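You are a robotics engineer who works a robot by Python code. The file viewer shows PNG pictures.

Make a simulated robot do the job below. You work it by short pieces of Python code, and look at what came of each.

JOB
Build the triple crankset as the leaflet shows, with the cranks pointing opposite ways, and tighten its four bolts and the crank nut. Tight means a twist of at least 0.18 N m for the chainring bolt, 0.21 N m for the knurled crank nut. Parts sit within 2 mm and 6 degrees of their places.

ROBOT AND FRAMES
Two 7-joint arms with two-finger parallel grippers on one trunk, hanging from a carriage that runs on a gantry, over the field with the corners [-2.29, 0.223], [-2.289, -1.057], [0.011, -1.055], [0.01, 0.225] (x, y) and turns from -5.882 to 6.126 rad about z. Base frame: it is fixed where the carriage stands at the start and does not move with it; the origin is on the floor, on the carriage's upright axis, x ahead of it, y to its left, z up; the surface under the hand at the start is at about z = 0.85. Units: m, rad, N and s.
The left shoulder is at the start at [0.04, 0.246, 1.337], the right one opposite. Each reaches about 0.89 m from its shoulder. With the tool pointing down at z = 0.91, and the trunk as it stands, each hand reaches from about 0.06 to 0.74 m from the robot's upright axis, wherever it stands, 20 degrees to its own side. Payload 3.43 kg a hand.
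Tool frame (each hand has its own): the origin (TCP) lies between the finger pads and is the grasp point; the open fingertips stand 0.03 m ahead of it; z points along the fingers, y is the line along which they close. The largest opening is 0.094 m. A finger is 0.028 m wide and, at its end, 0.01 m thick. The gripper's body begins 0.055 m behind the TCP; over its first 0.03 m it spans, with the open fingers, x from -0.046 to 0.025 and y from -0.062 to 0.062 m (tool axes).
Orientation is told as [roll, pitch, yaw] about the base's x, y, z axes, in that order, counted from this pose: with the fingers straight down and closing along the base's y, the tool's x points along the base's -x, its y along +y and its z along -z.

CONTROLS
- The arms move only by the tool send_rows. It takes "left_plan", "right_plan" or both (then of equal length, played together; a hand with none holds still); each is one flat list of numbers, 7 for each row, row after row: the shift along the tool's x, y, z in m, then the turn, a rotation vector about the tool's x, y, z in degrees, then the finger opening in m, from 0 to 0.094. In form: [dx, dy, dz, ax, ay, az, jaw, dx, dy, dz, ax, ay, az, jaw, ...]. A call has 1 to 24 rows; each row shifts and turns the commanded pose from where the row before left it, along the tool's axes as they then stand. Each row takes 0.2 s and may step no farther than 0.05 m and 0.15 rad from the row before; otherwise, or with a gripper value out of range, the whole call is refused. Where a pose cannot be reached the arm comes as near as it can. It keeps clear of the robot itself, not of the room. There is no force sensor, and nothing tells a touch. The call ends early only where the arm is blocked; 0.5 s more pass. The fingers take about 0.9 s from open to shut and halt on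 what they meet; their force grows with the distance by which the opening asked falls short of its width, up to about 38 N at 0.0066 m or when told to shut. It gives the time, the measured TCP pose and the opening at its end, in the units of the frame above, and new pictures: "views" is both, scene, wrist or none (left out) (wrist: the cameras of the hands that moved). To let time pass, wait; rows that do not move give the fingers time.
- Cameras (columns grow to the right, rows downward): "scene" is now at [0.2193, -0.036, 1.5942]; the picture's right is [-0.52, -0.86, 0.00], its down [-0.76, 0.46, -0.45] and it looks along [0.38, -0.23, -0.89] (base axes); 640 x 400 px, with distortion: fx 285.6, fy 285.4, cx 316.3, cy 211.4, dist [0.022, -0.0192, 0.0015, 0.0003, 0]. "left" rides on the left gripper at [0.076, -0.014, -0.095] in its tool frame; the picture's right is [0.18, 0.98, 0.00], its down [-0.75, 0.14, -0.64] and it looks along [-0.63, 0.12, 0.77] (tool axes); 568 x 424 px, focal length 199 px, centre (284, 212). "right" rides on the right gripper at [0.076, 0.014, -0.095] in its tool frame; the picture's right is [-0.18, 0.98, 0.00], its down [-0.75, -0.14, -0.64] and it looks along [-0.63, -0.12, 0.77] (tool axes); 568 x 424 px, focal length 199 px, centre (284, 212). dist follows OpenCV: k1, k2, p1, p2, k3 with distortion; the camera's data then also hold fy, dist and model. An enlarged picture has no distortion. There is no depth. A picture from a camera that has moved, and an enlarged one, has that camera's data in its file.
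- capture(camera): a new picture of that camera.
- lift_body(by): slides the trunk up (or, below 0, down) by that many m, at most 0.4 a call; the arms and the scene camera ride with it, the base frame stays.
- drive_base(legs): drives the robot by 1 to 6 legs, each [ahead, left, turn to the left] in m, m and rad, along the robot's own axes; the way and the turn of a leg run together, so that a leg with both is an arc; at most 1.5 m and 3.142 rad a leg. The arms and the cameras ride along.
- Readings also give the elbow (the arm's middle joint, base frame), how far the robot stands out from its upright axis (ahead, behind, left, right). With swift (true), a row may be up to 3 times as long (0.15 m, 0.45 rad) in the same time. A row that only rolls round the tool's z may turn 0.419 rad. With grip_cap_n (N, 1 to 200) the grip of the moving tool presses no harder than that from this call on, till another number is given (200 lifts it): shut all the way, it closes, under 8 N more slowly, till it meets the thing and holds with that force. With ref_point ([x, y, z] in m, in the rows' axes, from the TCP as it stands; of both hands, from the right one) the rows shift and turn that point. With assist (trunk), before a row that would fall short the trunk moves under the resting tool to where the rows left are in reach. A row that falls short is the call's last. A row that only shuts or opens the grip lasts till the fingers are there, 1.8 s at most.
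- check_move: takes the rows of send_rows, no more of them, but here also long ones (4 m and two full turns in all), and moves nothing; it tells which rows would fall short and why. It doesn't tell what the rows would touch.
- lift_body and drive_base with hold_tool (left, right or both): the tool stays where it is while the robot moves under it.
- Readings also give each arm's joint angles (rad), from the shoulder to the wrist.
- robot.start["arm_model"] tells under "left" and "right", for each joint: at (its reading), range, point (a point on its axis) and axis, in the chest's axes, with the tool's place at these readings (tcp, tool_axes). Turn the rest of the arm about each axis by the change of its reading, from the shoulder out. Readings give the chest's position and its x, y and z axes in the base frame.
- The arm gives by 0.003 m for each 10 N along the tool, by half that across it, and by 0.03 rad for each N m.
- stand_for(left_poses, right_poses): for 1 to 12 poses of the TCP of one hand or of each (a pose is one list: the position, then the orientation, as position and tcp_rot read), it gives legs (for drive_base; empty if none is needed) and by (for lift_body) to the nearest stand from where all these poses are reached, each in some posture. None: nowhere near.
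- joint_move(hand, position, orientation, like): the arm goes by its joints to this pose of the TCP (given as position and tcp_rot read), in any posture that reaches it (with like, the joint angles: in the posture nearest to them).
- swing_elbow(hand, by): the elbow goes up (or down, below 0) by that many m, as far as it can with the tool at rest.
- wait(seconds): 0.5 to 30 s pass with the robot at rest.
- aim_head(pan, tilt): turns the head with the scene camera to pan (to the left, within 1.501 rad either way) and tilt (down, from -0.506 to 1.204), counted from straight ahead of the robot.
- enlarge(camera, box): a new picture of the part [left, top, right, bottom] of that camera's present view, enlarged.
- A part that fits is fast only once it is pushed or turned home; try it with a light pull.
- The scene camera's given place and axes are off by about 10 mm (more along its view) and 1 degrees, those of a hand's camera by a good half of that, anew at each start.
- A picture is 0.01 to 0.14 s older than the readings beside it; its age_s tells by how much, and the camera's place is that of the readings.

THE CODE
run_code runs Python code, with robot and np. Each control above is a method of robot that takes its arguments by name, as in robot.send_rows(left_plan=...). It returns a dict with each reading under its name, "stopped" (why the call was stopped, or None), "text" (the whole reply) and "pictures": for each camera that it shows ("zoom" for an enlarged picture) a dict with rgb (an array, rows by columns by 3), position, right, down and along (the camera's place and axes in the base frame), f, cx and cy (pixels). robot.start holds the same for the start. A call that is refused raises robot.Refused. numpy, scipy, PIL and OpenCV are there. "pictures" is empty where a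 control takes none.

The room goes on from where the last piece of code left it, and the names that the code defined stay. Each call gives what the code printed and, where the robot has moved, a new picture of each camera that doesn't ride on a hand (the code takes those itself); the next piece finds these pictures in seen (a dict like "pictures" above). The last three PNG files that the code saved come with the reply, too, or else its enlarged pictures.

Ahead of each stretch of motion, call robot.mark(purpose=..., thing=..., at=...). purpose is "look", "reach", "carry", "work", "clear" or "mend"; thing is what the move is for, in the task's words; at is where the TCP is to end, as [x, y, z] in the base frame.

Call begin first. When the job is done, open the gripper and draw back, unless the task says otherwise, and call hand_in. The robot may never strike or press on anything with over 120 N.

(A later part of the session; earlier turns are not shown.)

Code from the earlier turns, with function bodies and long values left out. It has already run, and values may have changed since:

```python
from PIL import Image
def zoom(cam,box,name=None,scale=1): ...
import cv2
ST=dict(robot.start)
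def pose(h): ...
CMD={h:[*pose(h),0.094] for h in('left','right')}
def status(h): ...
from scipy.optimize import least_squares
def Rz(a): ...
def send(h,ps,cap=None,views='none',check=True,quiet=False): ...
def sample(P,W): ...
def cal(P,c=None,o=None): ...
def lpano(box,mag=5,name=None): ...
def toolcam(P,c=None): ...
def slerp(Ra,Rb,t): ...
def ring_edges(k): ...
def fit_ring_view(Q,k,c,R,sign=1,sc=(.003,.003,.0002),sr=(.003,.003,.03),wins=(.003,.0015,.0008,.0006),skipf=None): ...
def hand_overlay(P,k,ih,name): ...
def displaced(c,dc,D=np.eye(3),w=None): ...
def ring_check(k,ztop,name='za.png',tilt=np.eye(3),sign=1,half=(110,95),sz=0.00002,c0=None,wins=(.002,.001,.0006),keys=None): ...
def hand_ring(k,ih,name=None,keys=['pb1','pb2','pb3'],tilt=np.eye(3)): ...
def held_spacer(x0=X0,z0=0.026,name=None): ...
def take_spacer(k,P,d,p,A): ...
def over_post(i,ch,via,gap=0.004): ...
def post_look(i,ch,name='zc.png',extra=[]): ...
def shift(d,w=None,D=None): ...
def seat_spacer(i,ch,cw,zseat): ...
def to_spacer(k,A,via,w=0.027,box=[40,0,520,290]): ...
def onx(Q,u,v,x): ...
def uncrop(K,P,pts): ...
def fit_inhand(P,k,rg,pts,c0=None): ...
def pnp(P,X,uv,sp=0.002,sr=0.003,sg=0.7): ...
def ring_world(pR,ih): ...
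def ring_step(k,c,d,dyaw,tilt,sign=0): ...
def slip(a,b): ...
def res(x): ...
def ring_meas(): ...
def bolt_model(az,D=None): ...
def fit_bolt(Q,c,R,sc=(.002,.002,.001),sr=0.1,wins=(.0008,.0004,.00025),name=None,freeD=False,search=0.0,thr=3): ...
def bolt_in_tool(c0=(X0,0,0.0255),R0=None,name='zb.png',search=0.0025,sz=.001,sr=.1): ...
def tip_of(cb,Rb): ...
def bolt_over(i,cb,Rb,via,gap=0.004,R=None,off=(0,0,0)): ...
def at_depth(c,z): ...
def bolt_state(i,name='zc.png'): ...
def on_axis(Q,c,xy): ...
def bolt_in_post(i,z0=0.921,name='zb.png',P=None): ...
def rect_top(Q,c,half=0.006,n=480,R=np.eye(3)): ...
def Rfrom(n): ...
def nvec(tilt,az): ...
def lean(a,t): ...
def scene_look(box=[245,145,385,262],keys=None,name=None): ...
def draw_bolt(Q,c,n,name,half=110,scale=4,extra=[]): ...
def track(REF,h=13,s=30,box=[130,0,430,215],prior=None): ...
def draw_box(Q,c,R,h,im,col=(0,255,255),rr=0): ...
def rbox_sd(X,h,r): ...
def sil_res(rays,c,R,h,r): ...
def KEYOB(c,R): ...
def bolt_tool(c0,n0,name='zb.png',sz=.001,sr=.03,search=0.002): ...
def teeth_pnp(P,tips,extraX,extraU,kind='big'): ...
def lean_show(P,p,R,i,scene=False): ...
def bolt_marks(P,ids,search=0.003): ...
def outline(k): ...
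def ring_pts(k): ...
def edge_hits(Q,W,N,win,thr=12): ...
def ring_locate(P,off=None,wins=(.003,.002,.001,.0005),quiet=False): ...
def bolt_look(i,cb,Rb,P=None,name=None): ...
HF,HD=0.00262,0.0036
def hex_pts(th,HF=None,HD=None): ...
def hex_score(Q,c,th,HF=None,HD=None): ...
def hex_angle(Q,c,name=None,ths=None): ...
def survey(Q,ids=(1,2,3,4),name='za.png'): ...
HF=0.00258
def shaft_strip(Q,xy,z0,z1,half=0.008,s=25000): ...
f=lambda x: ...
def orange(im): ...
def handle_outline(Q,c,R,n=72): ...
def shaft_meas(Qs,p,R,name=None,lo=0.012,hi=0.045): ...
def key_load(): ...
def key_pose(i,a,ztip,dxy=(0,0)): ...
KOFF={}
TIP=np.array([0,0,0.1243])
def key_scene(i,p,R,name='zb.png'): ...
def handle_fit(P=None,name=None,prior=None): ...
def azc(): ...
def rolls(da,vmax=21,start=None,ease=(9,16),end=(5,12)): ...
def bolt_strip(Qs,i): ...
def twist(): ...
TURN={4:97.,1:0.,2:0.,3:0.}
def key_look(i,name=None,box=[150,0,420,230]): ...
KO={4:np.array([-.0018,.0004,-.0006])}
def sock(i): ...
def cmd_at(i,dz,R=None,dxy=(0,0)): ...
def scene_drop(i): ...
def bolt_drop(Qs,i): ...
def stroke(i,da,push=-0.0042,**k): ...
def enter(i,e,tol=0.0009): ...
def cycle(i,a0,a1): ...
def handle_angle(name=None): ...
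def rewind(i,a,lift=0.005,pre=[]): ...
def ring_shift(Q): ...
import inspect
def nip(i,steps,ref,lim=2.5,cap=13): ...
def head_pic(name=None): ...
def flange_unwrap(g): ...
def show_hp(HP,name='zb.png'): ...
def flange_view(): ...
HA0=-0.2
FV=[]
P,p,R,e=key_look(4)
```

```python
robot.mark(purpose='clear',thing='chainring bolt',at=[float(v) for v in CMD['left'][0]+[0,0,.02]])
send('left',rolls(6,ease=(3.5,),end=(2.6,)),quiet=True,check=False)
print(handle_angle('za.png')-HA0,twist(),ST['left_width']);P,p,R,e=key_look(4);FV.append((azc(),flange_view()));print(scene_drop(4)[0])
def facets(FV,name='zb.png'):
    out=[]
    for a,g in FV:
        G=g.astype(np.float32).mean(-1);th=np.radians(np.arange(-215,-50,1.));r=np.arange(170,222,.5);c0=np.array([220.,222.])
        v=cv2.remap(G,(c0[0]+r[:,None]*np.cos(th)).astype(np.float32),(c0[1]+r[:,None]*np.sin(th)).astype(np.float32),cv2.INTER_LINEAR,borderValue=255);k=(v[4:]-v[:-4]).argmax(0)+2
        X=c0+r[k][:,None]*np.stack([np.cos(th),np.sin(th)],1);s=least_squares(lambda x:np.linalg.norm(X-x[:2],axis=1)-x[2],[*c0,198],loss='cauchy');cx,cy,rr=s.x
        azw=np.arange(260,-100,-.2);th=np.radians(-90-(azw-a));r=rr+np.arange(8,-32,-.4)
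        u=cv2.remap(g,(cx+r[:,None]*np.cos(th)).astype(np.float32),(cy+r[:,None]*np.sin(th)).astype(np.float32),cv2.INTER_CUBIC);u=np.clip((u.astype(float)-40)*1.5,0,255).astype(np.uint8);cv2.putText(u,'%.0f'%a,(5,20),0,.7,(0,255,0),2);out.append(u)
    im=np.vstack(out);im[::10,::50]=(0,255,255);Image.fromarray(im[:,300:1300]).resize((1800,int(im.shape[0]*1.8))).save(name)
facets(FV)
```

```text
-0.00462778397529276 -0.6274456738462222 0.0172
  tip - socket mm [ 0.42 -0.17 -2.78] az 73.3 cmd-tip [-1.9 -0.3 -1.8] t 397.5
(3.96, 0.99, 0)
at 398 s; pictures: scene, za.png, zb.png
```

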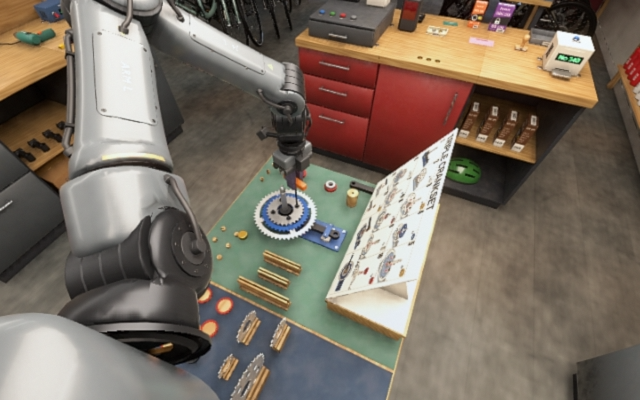

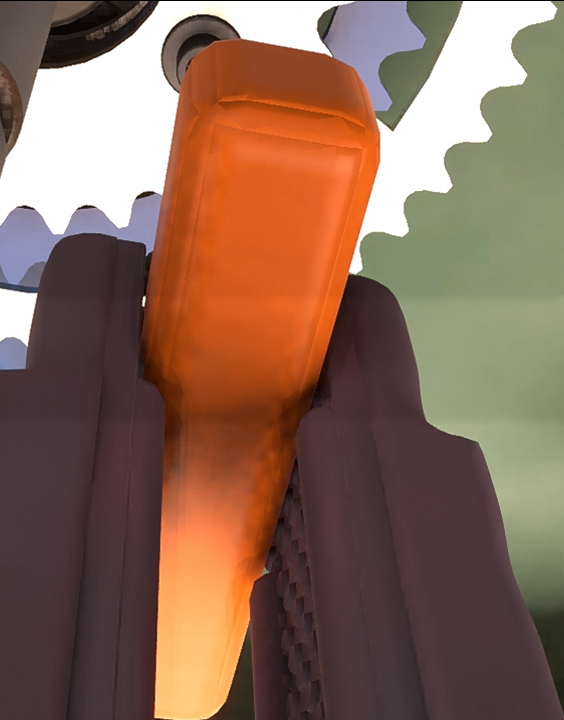

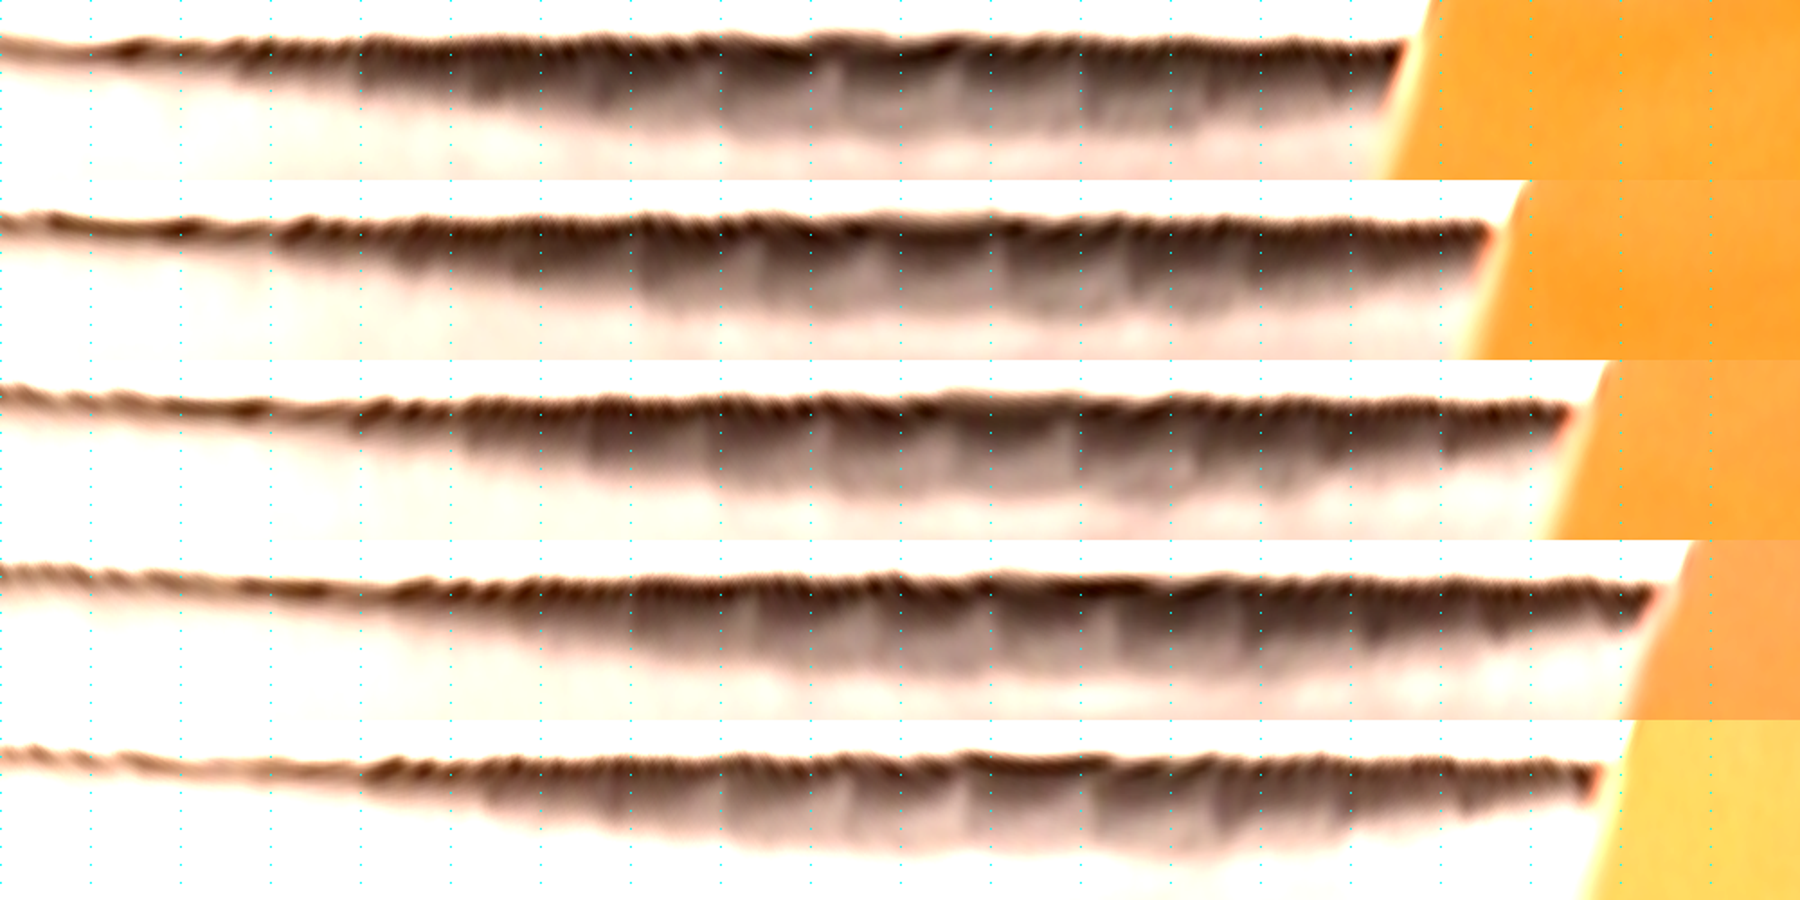

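```python
b=tuple(CMD['left'])
send('left',[(b[0]+[0,0,z],b[1],0) for z in(.002,.005,.009,.015,.022,.027)],cap=200,quiet=True)
P,p,R,e=key_look(4,'zc.png'); Qs=key_scene(4,p,R,'zb.png'); print(handle_angle('za.png'),ST['left_width'])
```

```text
tip - socket mm [-3.2  -2.01  4.97] az 74.2 cmd-tip [ 1.8  1.6 17.4] t 399.1
  scene off [ 0.6  2.1 -2.4  0.2 -1.3  0.4] edges 463
  shaft lateral -0.20 mm (n 120) along [ 0.53 -0.85] end -4.80 mm edge 9 el 52
-2.3532195157158813 0.0173
at 399 s; pictures: scene, zc.png, zb.png, za.png
```

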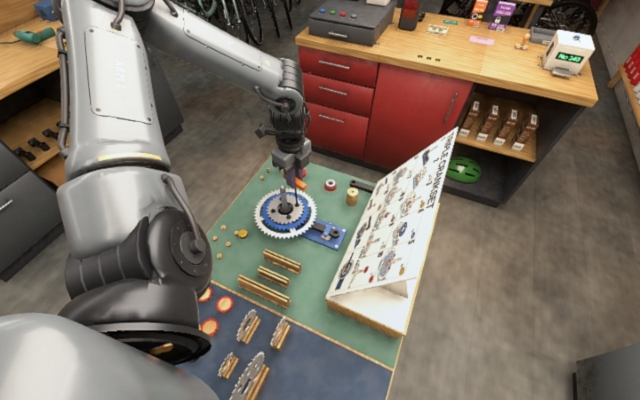

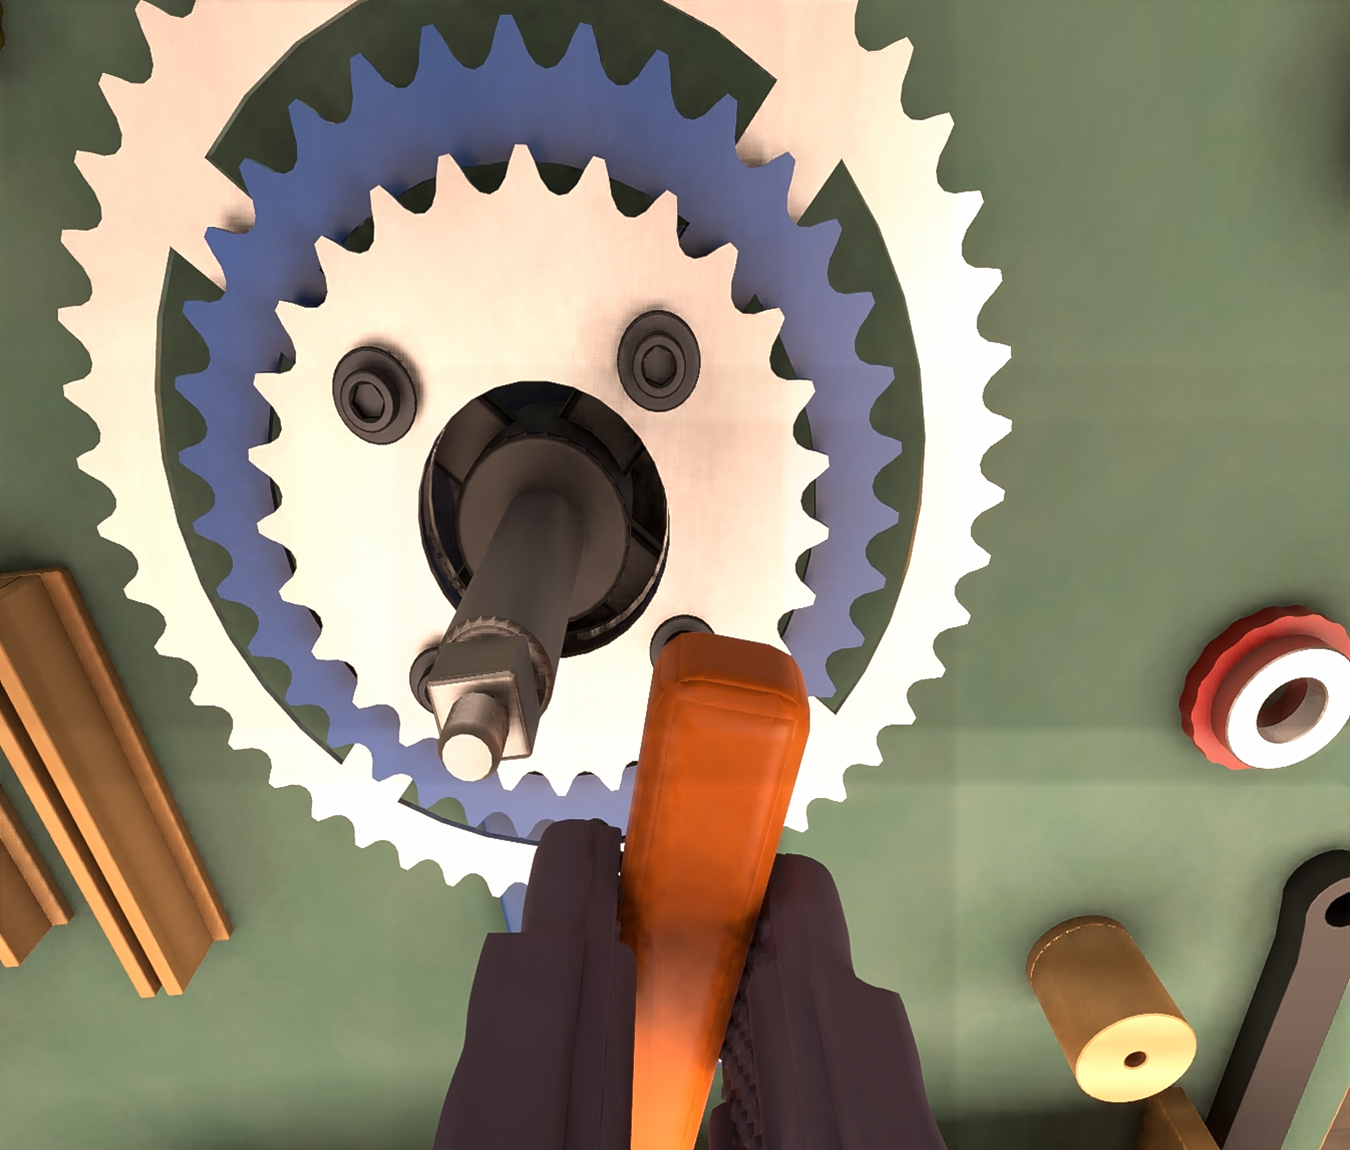

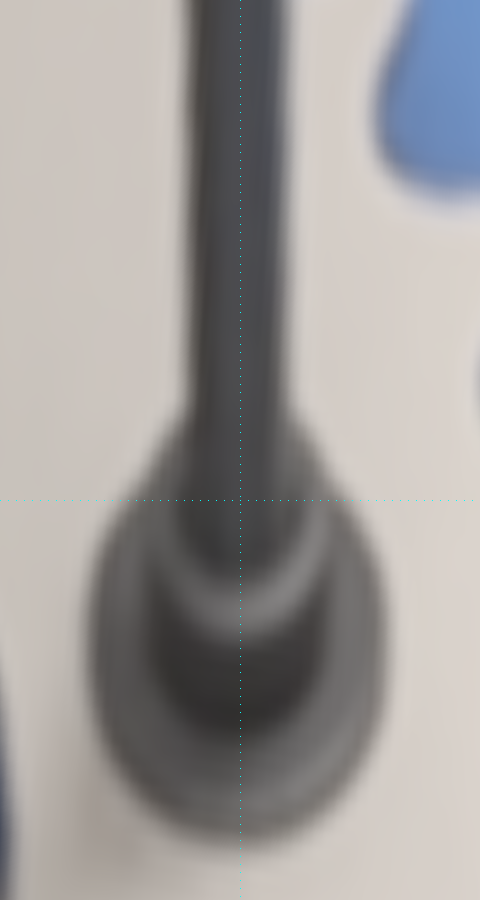

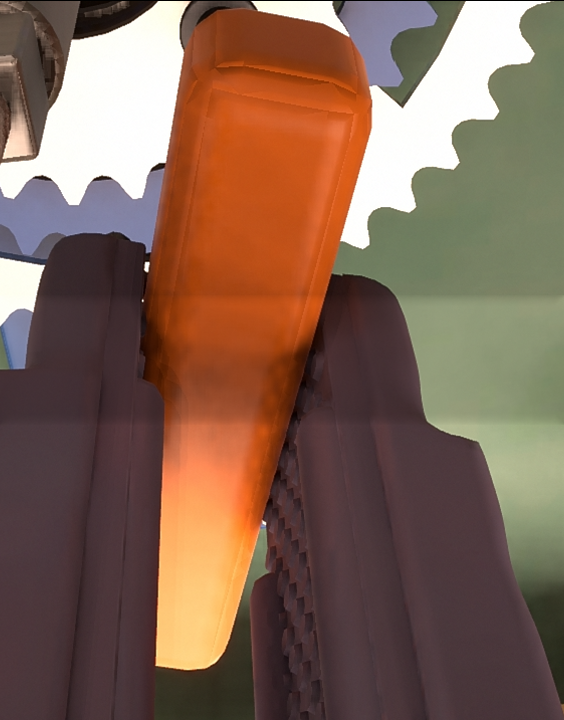

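```python
robot.mark(purpose='mend',thing='hex key',at=[float(v) for v in b[0]])
c=tuple(CMD['left'])
send('left',[(c[0]-[0,0,z],c[1],0) for z in(.008,.015,.0185)],quiet=True,check=False)
P,p,R,e=key_look(4,'zc.png');print(handle_angle('za.png'),ST['left_width'],twist());status('left')
```

```text
tip - socket mm [-0.63 -2.11  5.27] az 74.1 cmd-tip [-0.8  1.7 -1.4] t 400.0
-2.3532195157158813 0.0172 -0.057093846828965754
left t 400.0 pos [ 0.6523 -0.1882  1.0456] rpy deg [  -0.4   -0.7 -106.1] w 0.0172 | err mm [3.5 0.  0.6] deg [-0.61  0.59 -0.06] q [0.344, 2.105, -1.016, 1.915, -0.834, 0.297, 0.78] stop None
at 400 s; pictures: scene, zc.png, za.png
```

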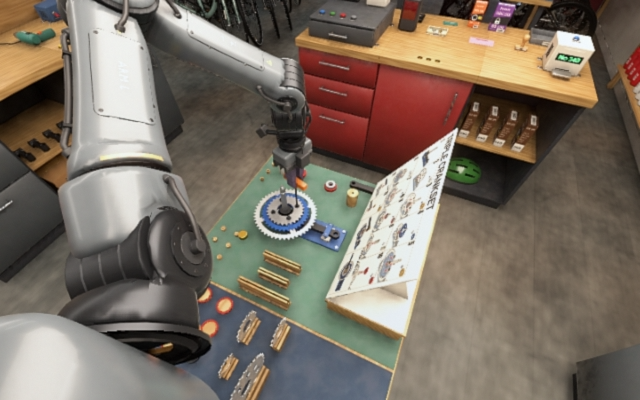

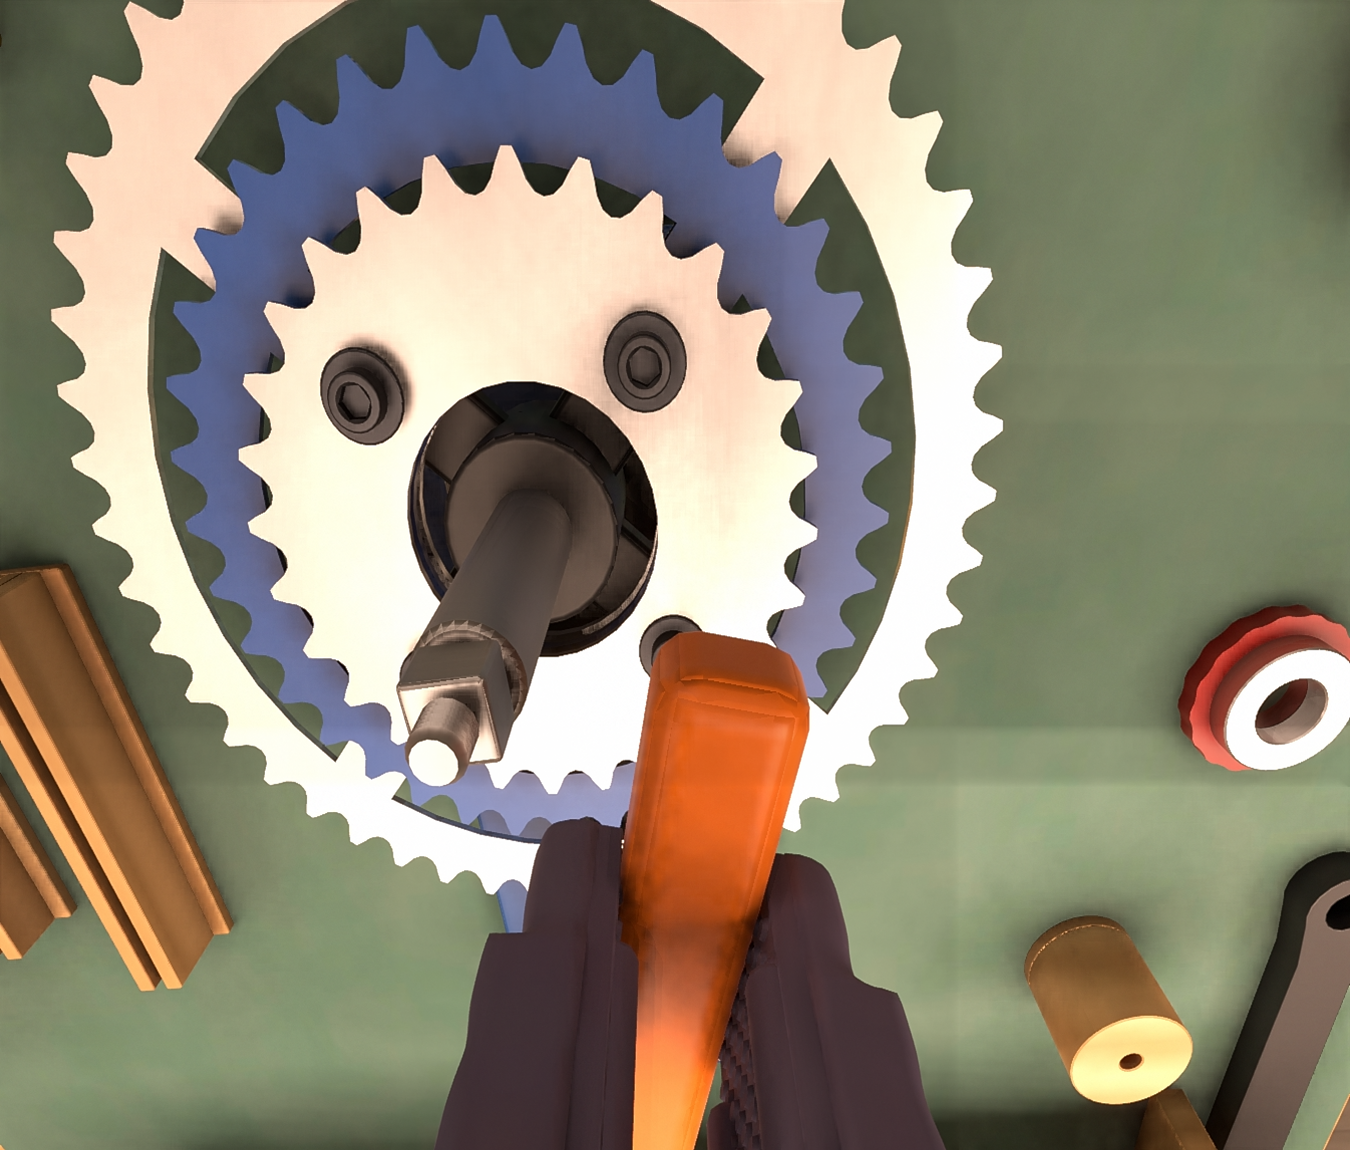

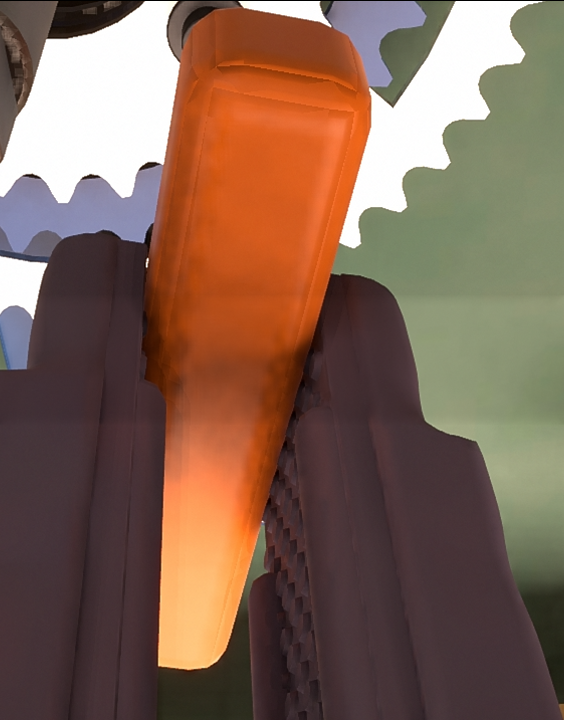

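```python
x=handle_fit(prior=np.array([0,0,.008,0,0,0.]),name='za.png')
TIP[0]=0.0;KO[4][:2]=(-.0021,-.0003)
c=tuple(CMD['left']);q=cmd_at(4,-.0036);print((q[0]-c[0])*1000)
send('left',[(c[0],c[1],.0225),(c[0]+(q[0]-c[0])*.5,c[1],.0225),(c[0]+(q[0]-c[0])*.9,c[1],.0225),(q[0],c[1],.0225)],quiet=True,check=False)
P,p,R,e=key_look(4,'zc.png');print(handle_angle('za.png'),ST['left_width'],twist());Qs=key_scene(4,p,R,'zb.png')
```

```text
handle in hand mm [ 0.86 -0.38  7.25] deg [0.09 1.43 0.11] n 33
[-0.4104  0.9975 -8.1   ]
  tip - socket mm [-0.11 -0.08 -2.63] az 74.0 cmd-tip [-2.  -0.2 -1.6] t 401.7
-8.79899471093764 0.0222 -0.054430560232617005
  scene off [ 0.5  2.  -2.4  0.  -1.6  0.4] edges 462
  shaft lateral -0.25 mm (n 116) along [ 0.52 -0.86] end -1.00 mm edge 10 el 52
at 402 s; pictures: scene, zc.png, za.png, zb.png
```

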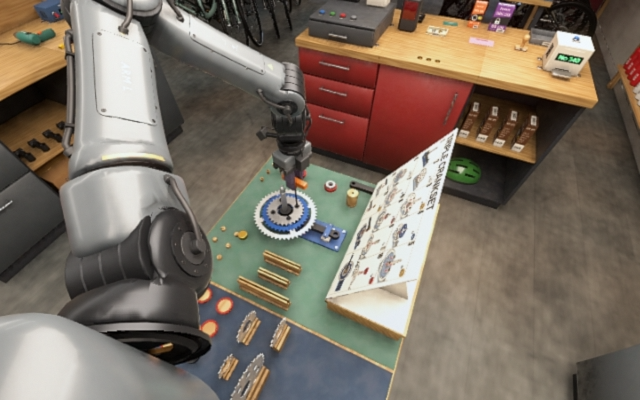

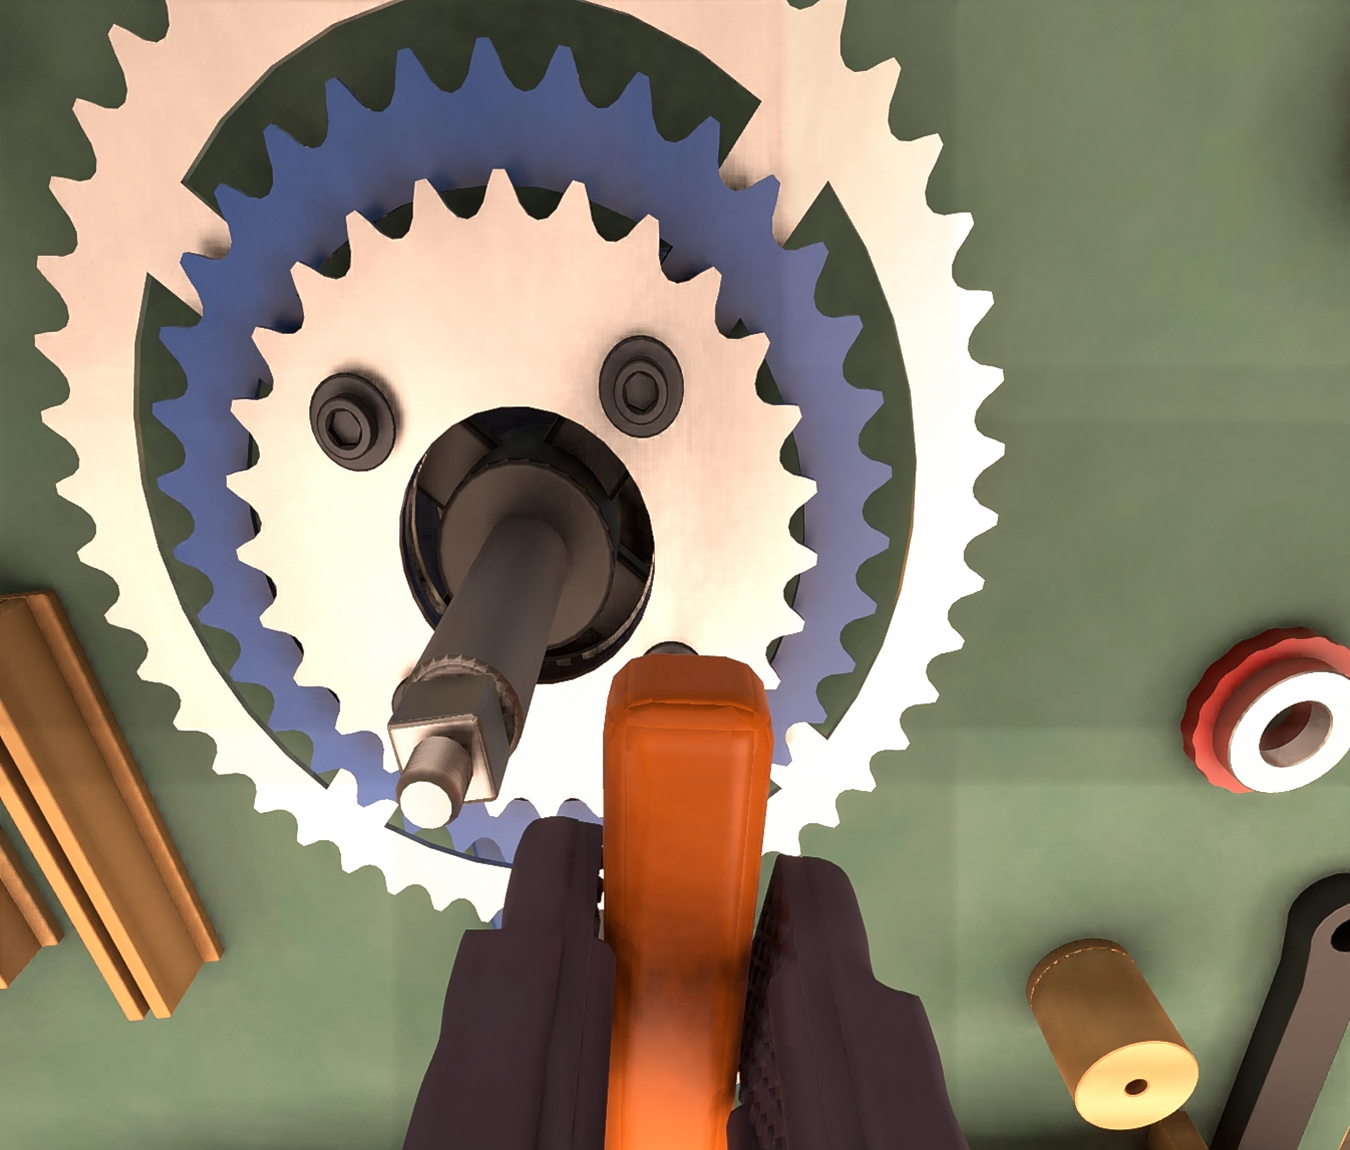

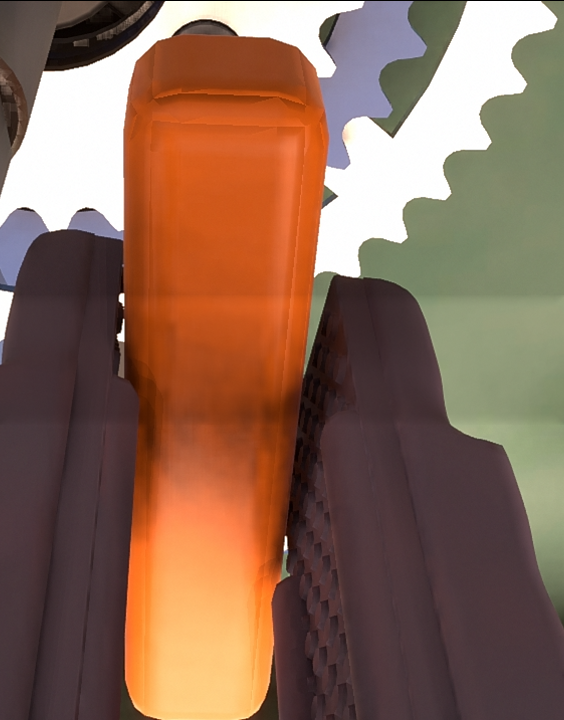

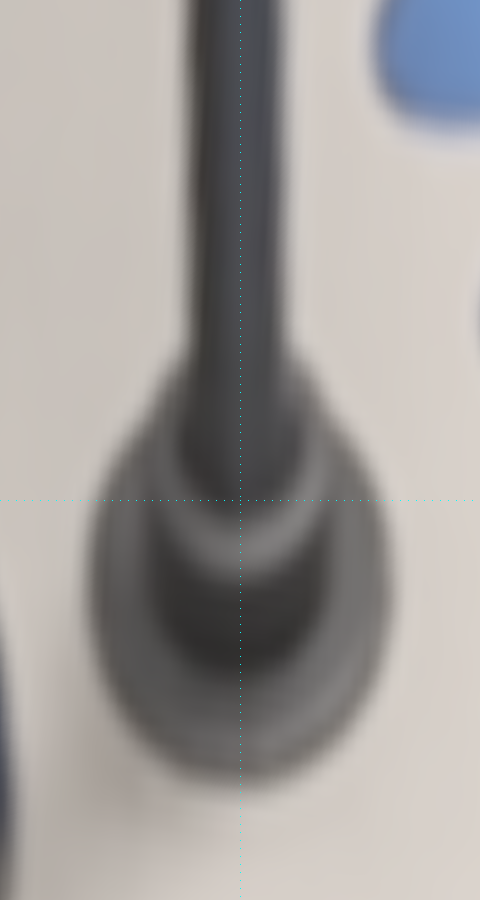

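```python
c=tuple(CMD['left'])
send('left',[(c[0],Rz(4)@c[1],.0225),(c[0],Rz(8)@c[1],0),(c[0],Rz(10)@c[1],0),(c[0],Rz(10)@c[1],0),(c[0],Rz(10)@c[1],0)],cap=3,quiet=True,check=False)
P,p,R,e=key_look(4);print(handle_angle('za.png'),ST['left_width'],twist());x=handle_fit();FV=FV[-2:]+[(azc()+twist(),flange_view())];facets(FV)
```

```text
tip - socket mm [ 0.63  0.22 -2.91] az 84.2 cmd-tip [-2.7 -0.5 -1.3] t 402.8
-0.30694167596293914 0.0177 0.029626599046065183
  handle in hand mm [-0.42 -0.43 -0.25] deg [0.1  0.22 0.43] n 34
at 403 s; pictures: scene, za.png, zb.png
```

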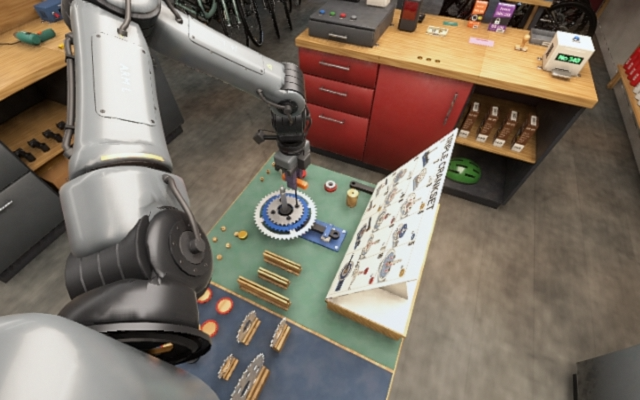

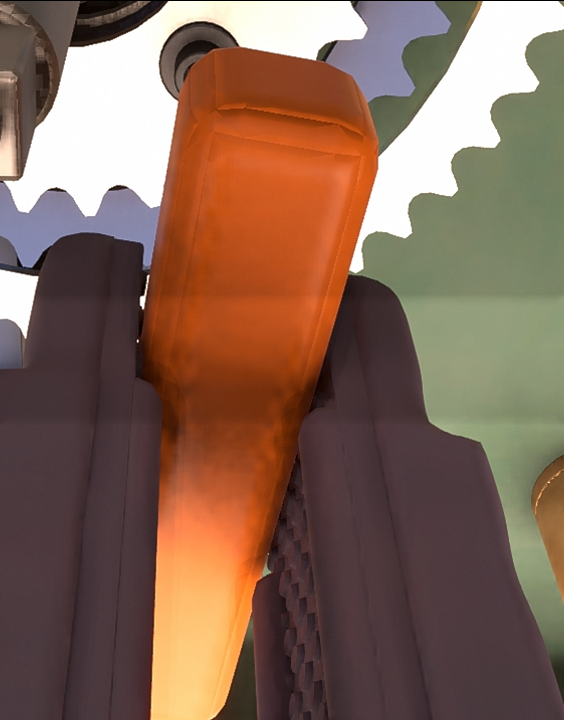

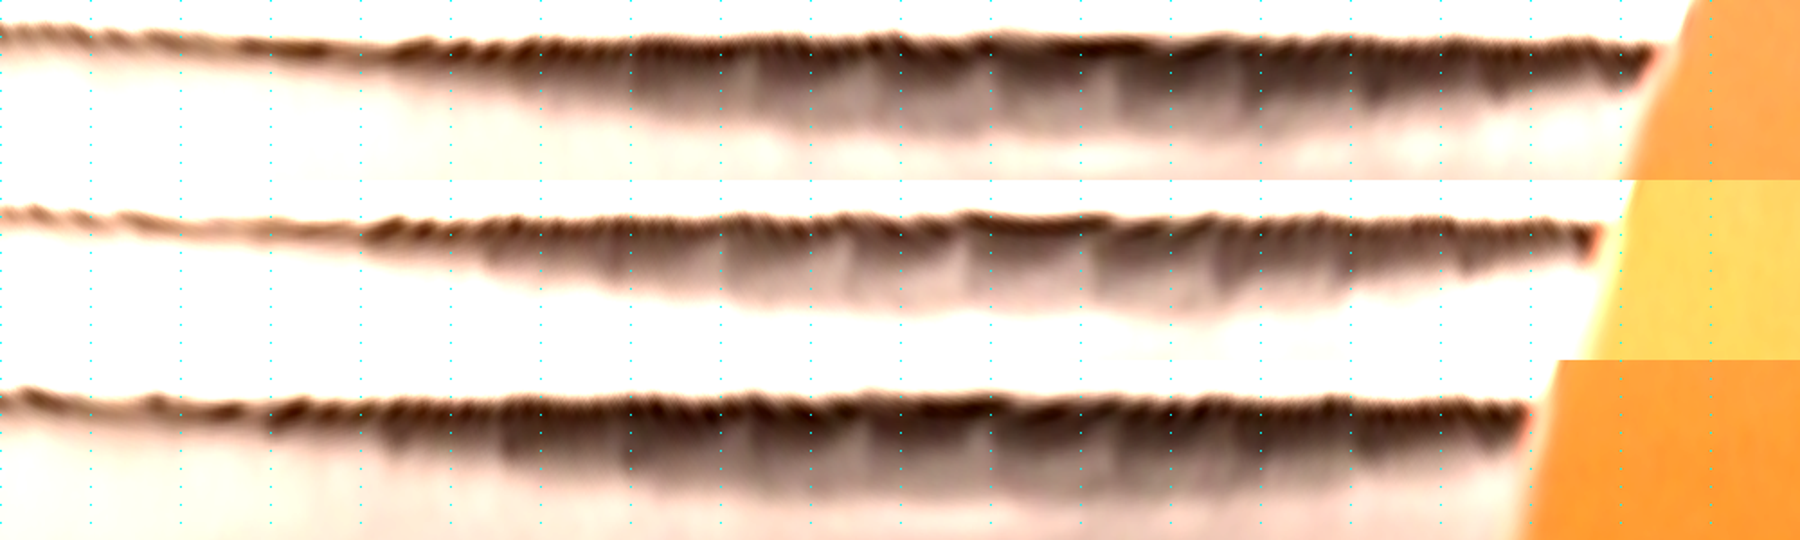

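```python
send('left',rolls(6,ease=(3.5,),end=(2.6,)),quiet=True,check=False)
P,p,R,e=key_look(4);print(handle_angle('za.png'),ST['left_width'],twist());FV.append((azc()+twist(),flange_view()));facets(FV);print(scene_drop(4)[0])
```

```text
tip - socket mm [ 0.51  0.07 -2.89] az 89.7 cmd-tip [-2.6 -0.4 -1.3] t 403.5
-0.30694167596293914 0.0177 -0.29849166615248246
(3.89, 0.99, 1)
at 403 s; pictures: scene, za.png, zb.png
```

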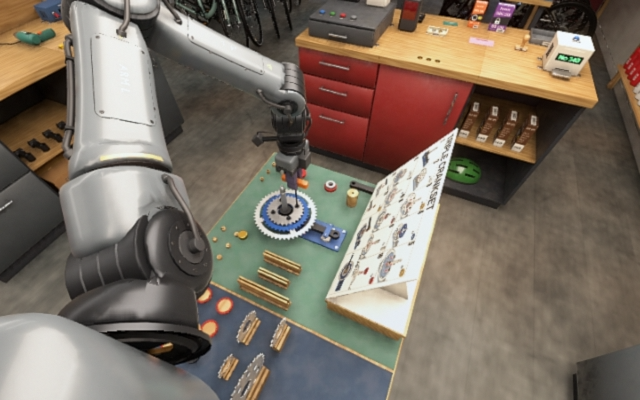

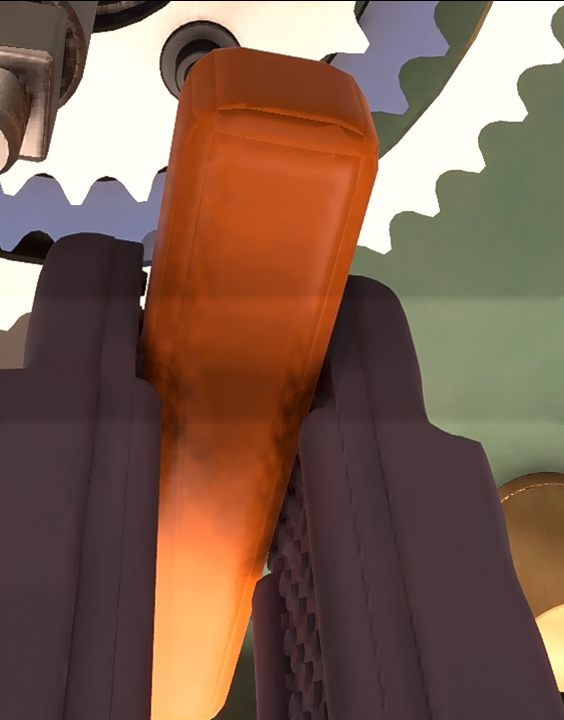

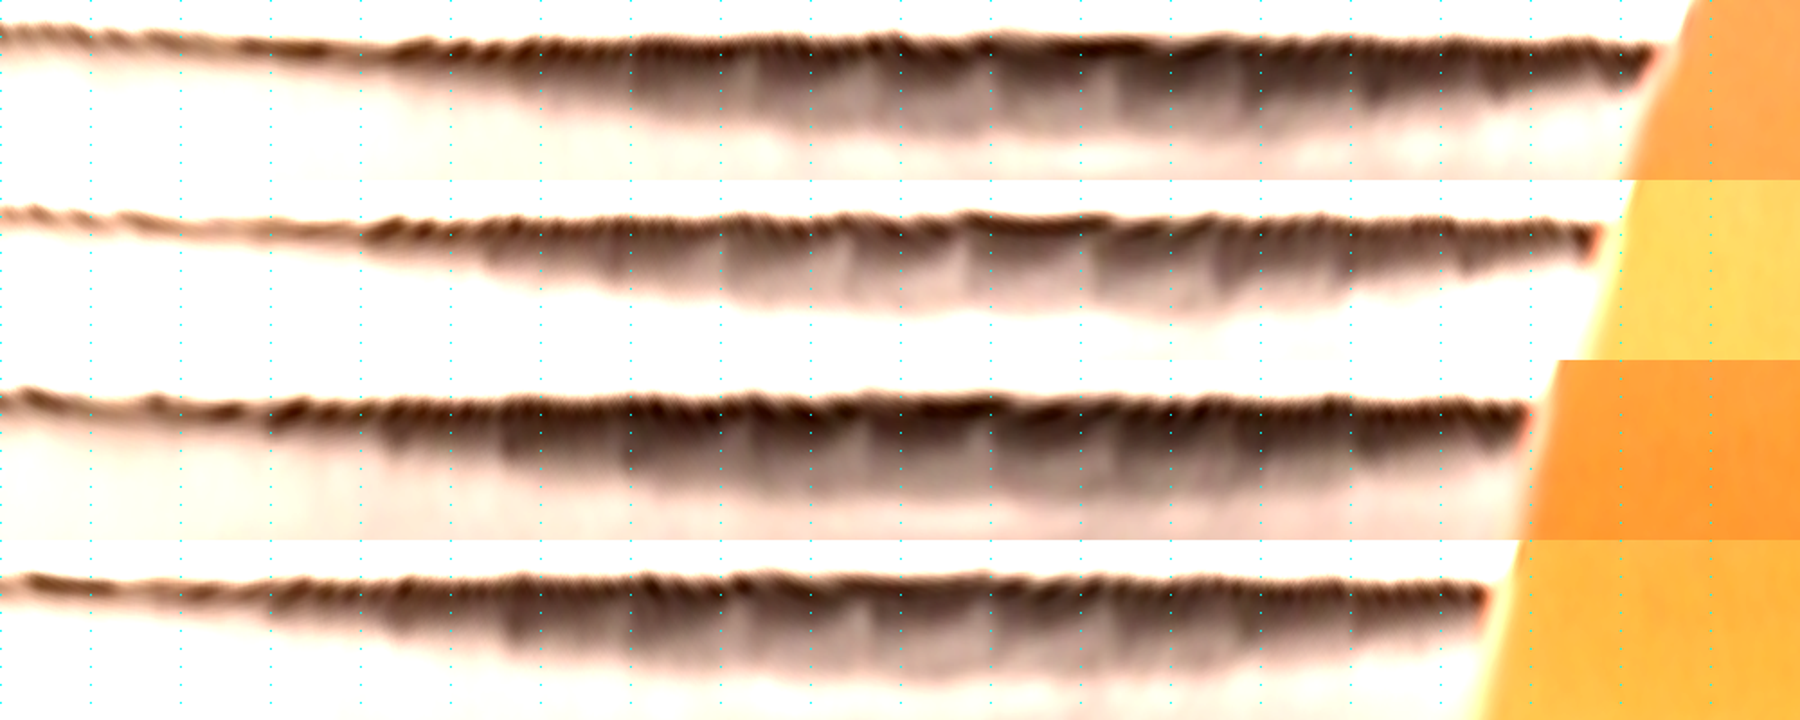

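```python
robot.mark(purpose='clear',thing='chainring bolt',at=[float(v) for v in CMD['left'][0]+[0,0,.008]])
b=tuple(CMD['left'])
send('left',[(b[0]+[0,0,z],b[1],0) for z in(.001,.003,.006,.009)],cap=200,quiet=True)
P,p,R,e=key_look(4,'zc.png');Qs=key_scene(4,p,R,'zb.png');print(handle_angle('za.png'),ST['left_width']);x=handle_fit()
```

```text
tip - socket mm [-0.8  -0.16  5.4 ] az 89.8 cmd-tip [-1.3 -0.1 -0.6] t 404.7
  scene off [ 0.8  2.1 -2.3  0.2 -1.3  0.5] edges 468
  shaft lateral -0.07 mm (n 120) along [ 0.52 -0.86] end -7.80 mm edge 6 el 52
-0.10231389198764639 0.017
  handle in hand mm [-0.47 -0.43 -0.07] deg [-0.15  0.05  0.55] n 32
at 405 s; pictures: scene, zc.png, zb.png, za.png
```

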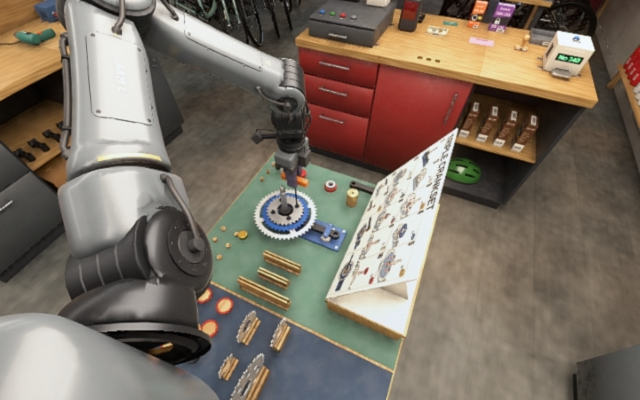

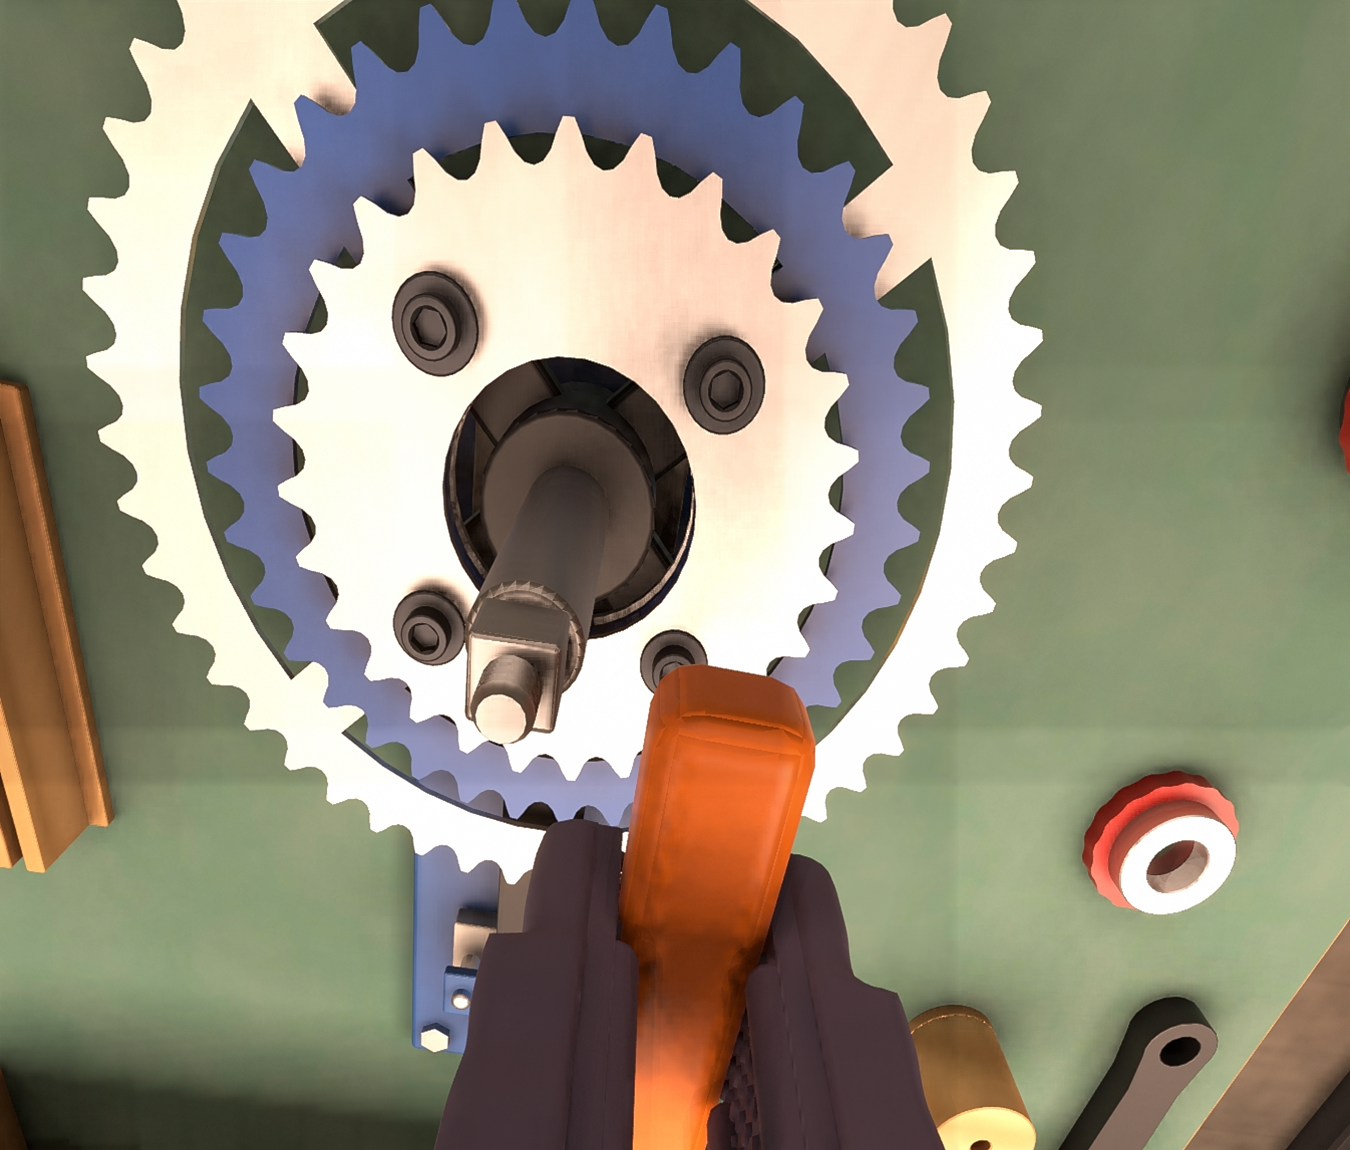

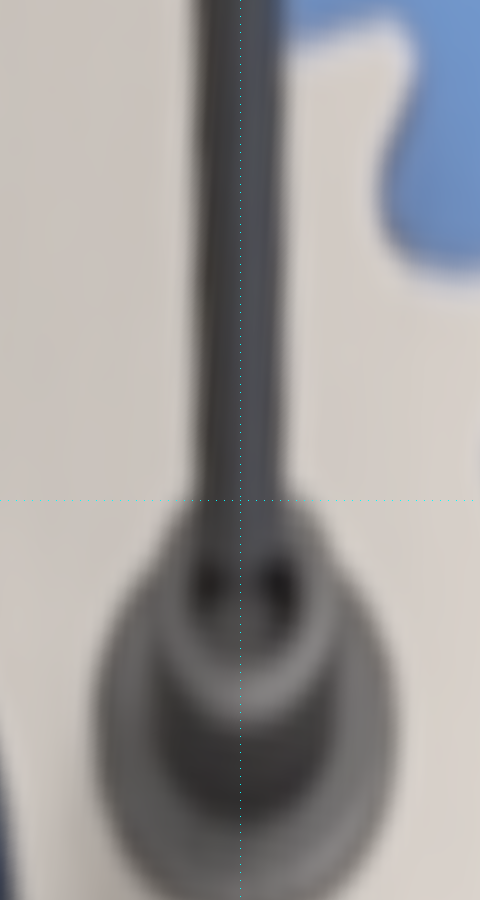

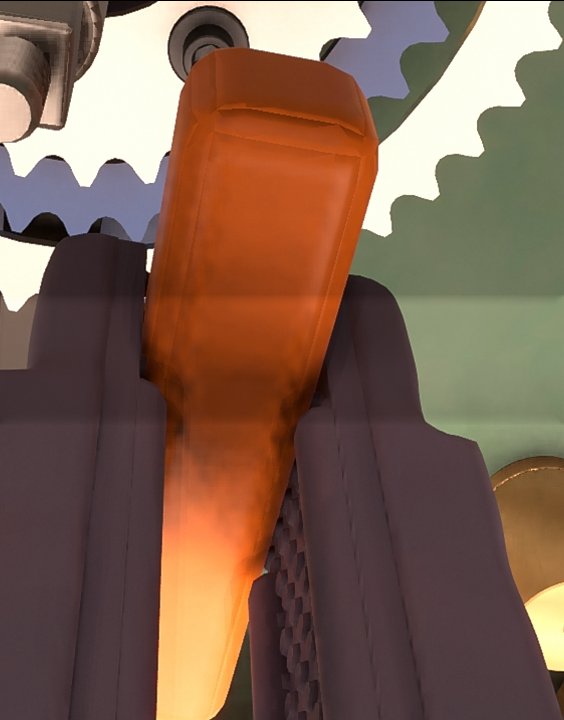

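```python
P=lpano([205,40,330,150],6);P['off']=KOFF[4].copy();Q=cal(P)
o=survey(Q,(1,2,3),'za.png');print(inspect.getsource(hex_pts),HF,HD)
```

```text
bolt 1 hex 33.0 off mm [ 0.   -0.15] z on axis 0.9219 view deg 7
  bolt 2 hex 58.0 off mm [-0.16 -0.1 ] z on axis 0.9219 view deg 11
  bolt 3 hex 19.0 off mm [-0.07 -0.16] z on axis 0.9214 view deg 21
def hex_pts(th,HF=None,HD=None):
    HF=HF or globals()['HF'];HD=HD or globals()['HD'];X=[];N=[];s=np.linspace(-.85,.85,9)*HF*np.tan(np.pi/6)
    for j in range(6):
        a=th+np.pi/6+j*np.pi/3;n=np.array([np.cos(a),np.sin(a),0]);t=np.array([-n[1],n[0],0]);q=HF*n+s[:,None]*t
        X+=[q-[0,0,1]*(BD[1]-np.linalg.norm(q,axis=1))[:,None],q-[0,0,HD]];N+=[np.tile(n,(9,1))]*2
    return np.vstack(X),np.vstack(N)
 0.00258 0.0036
at 405 s; pictures: za.png
```

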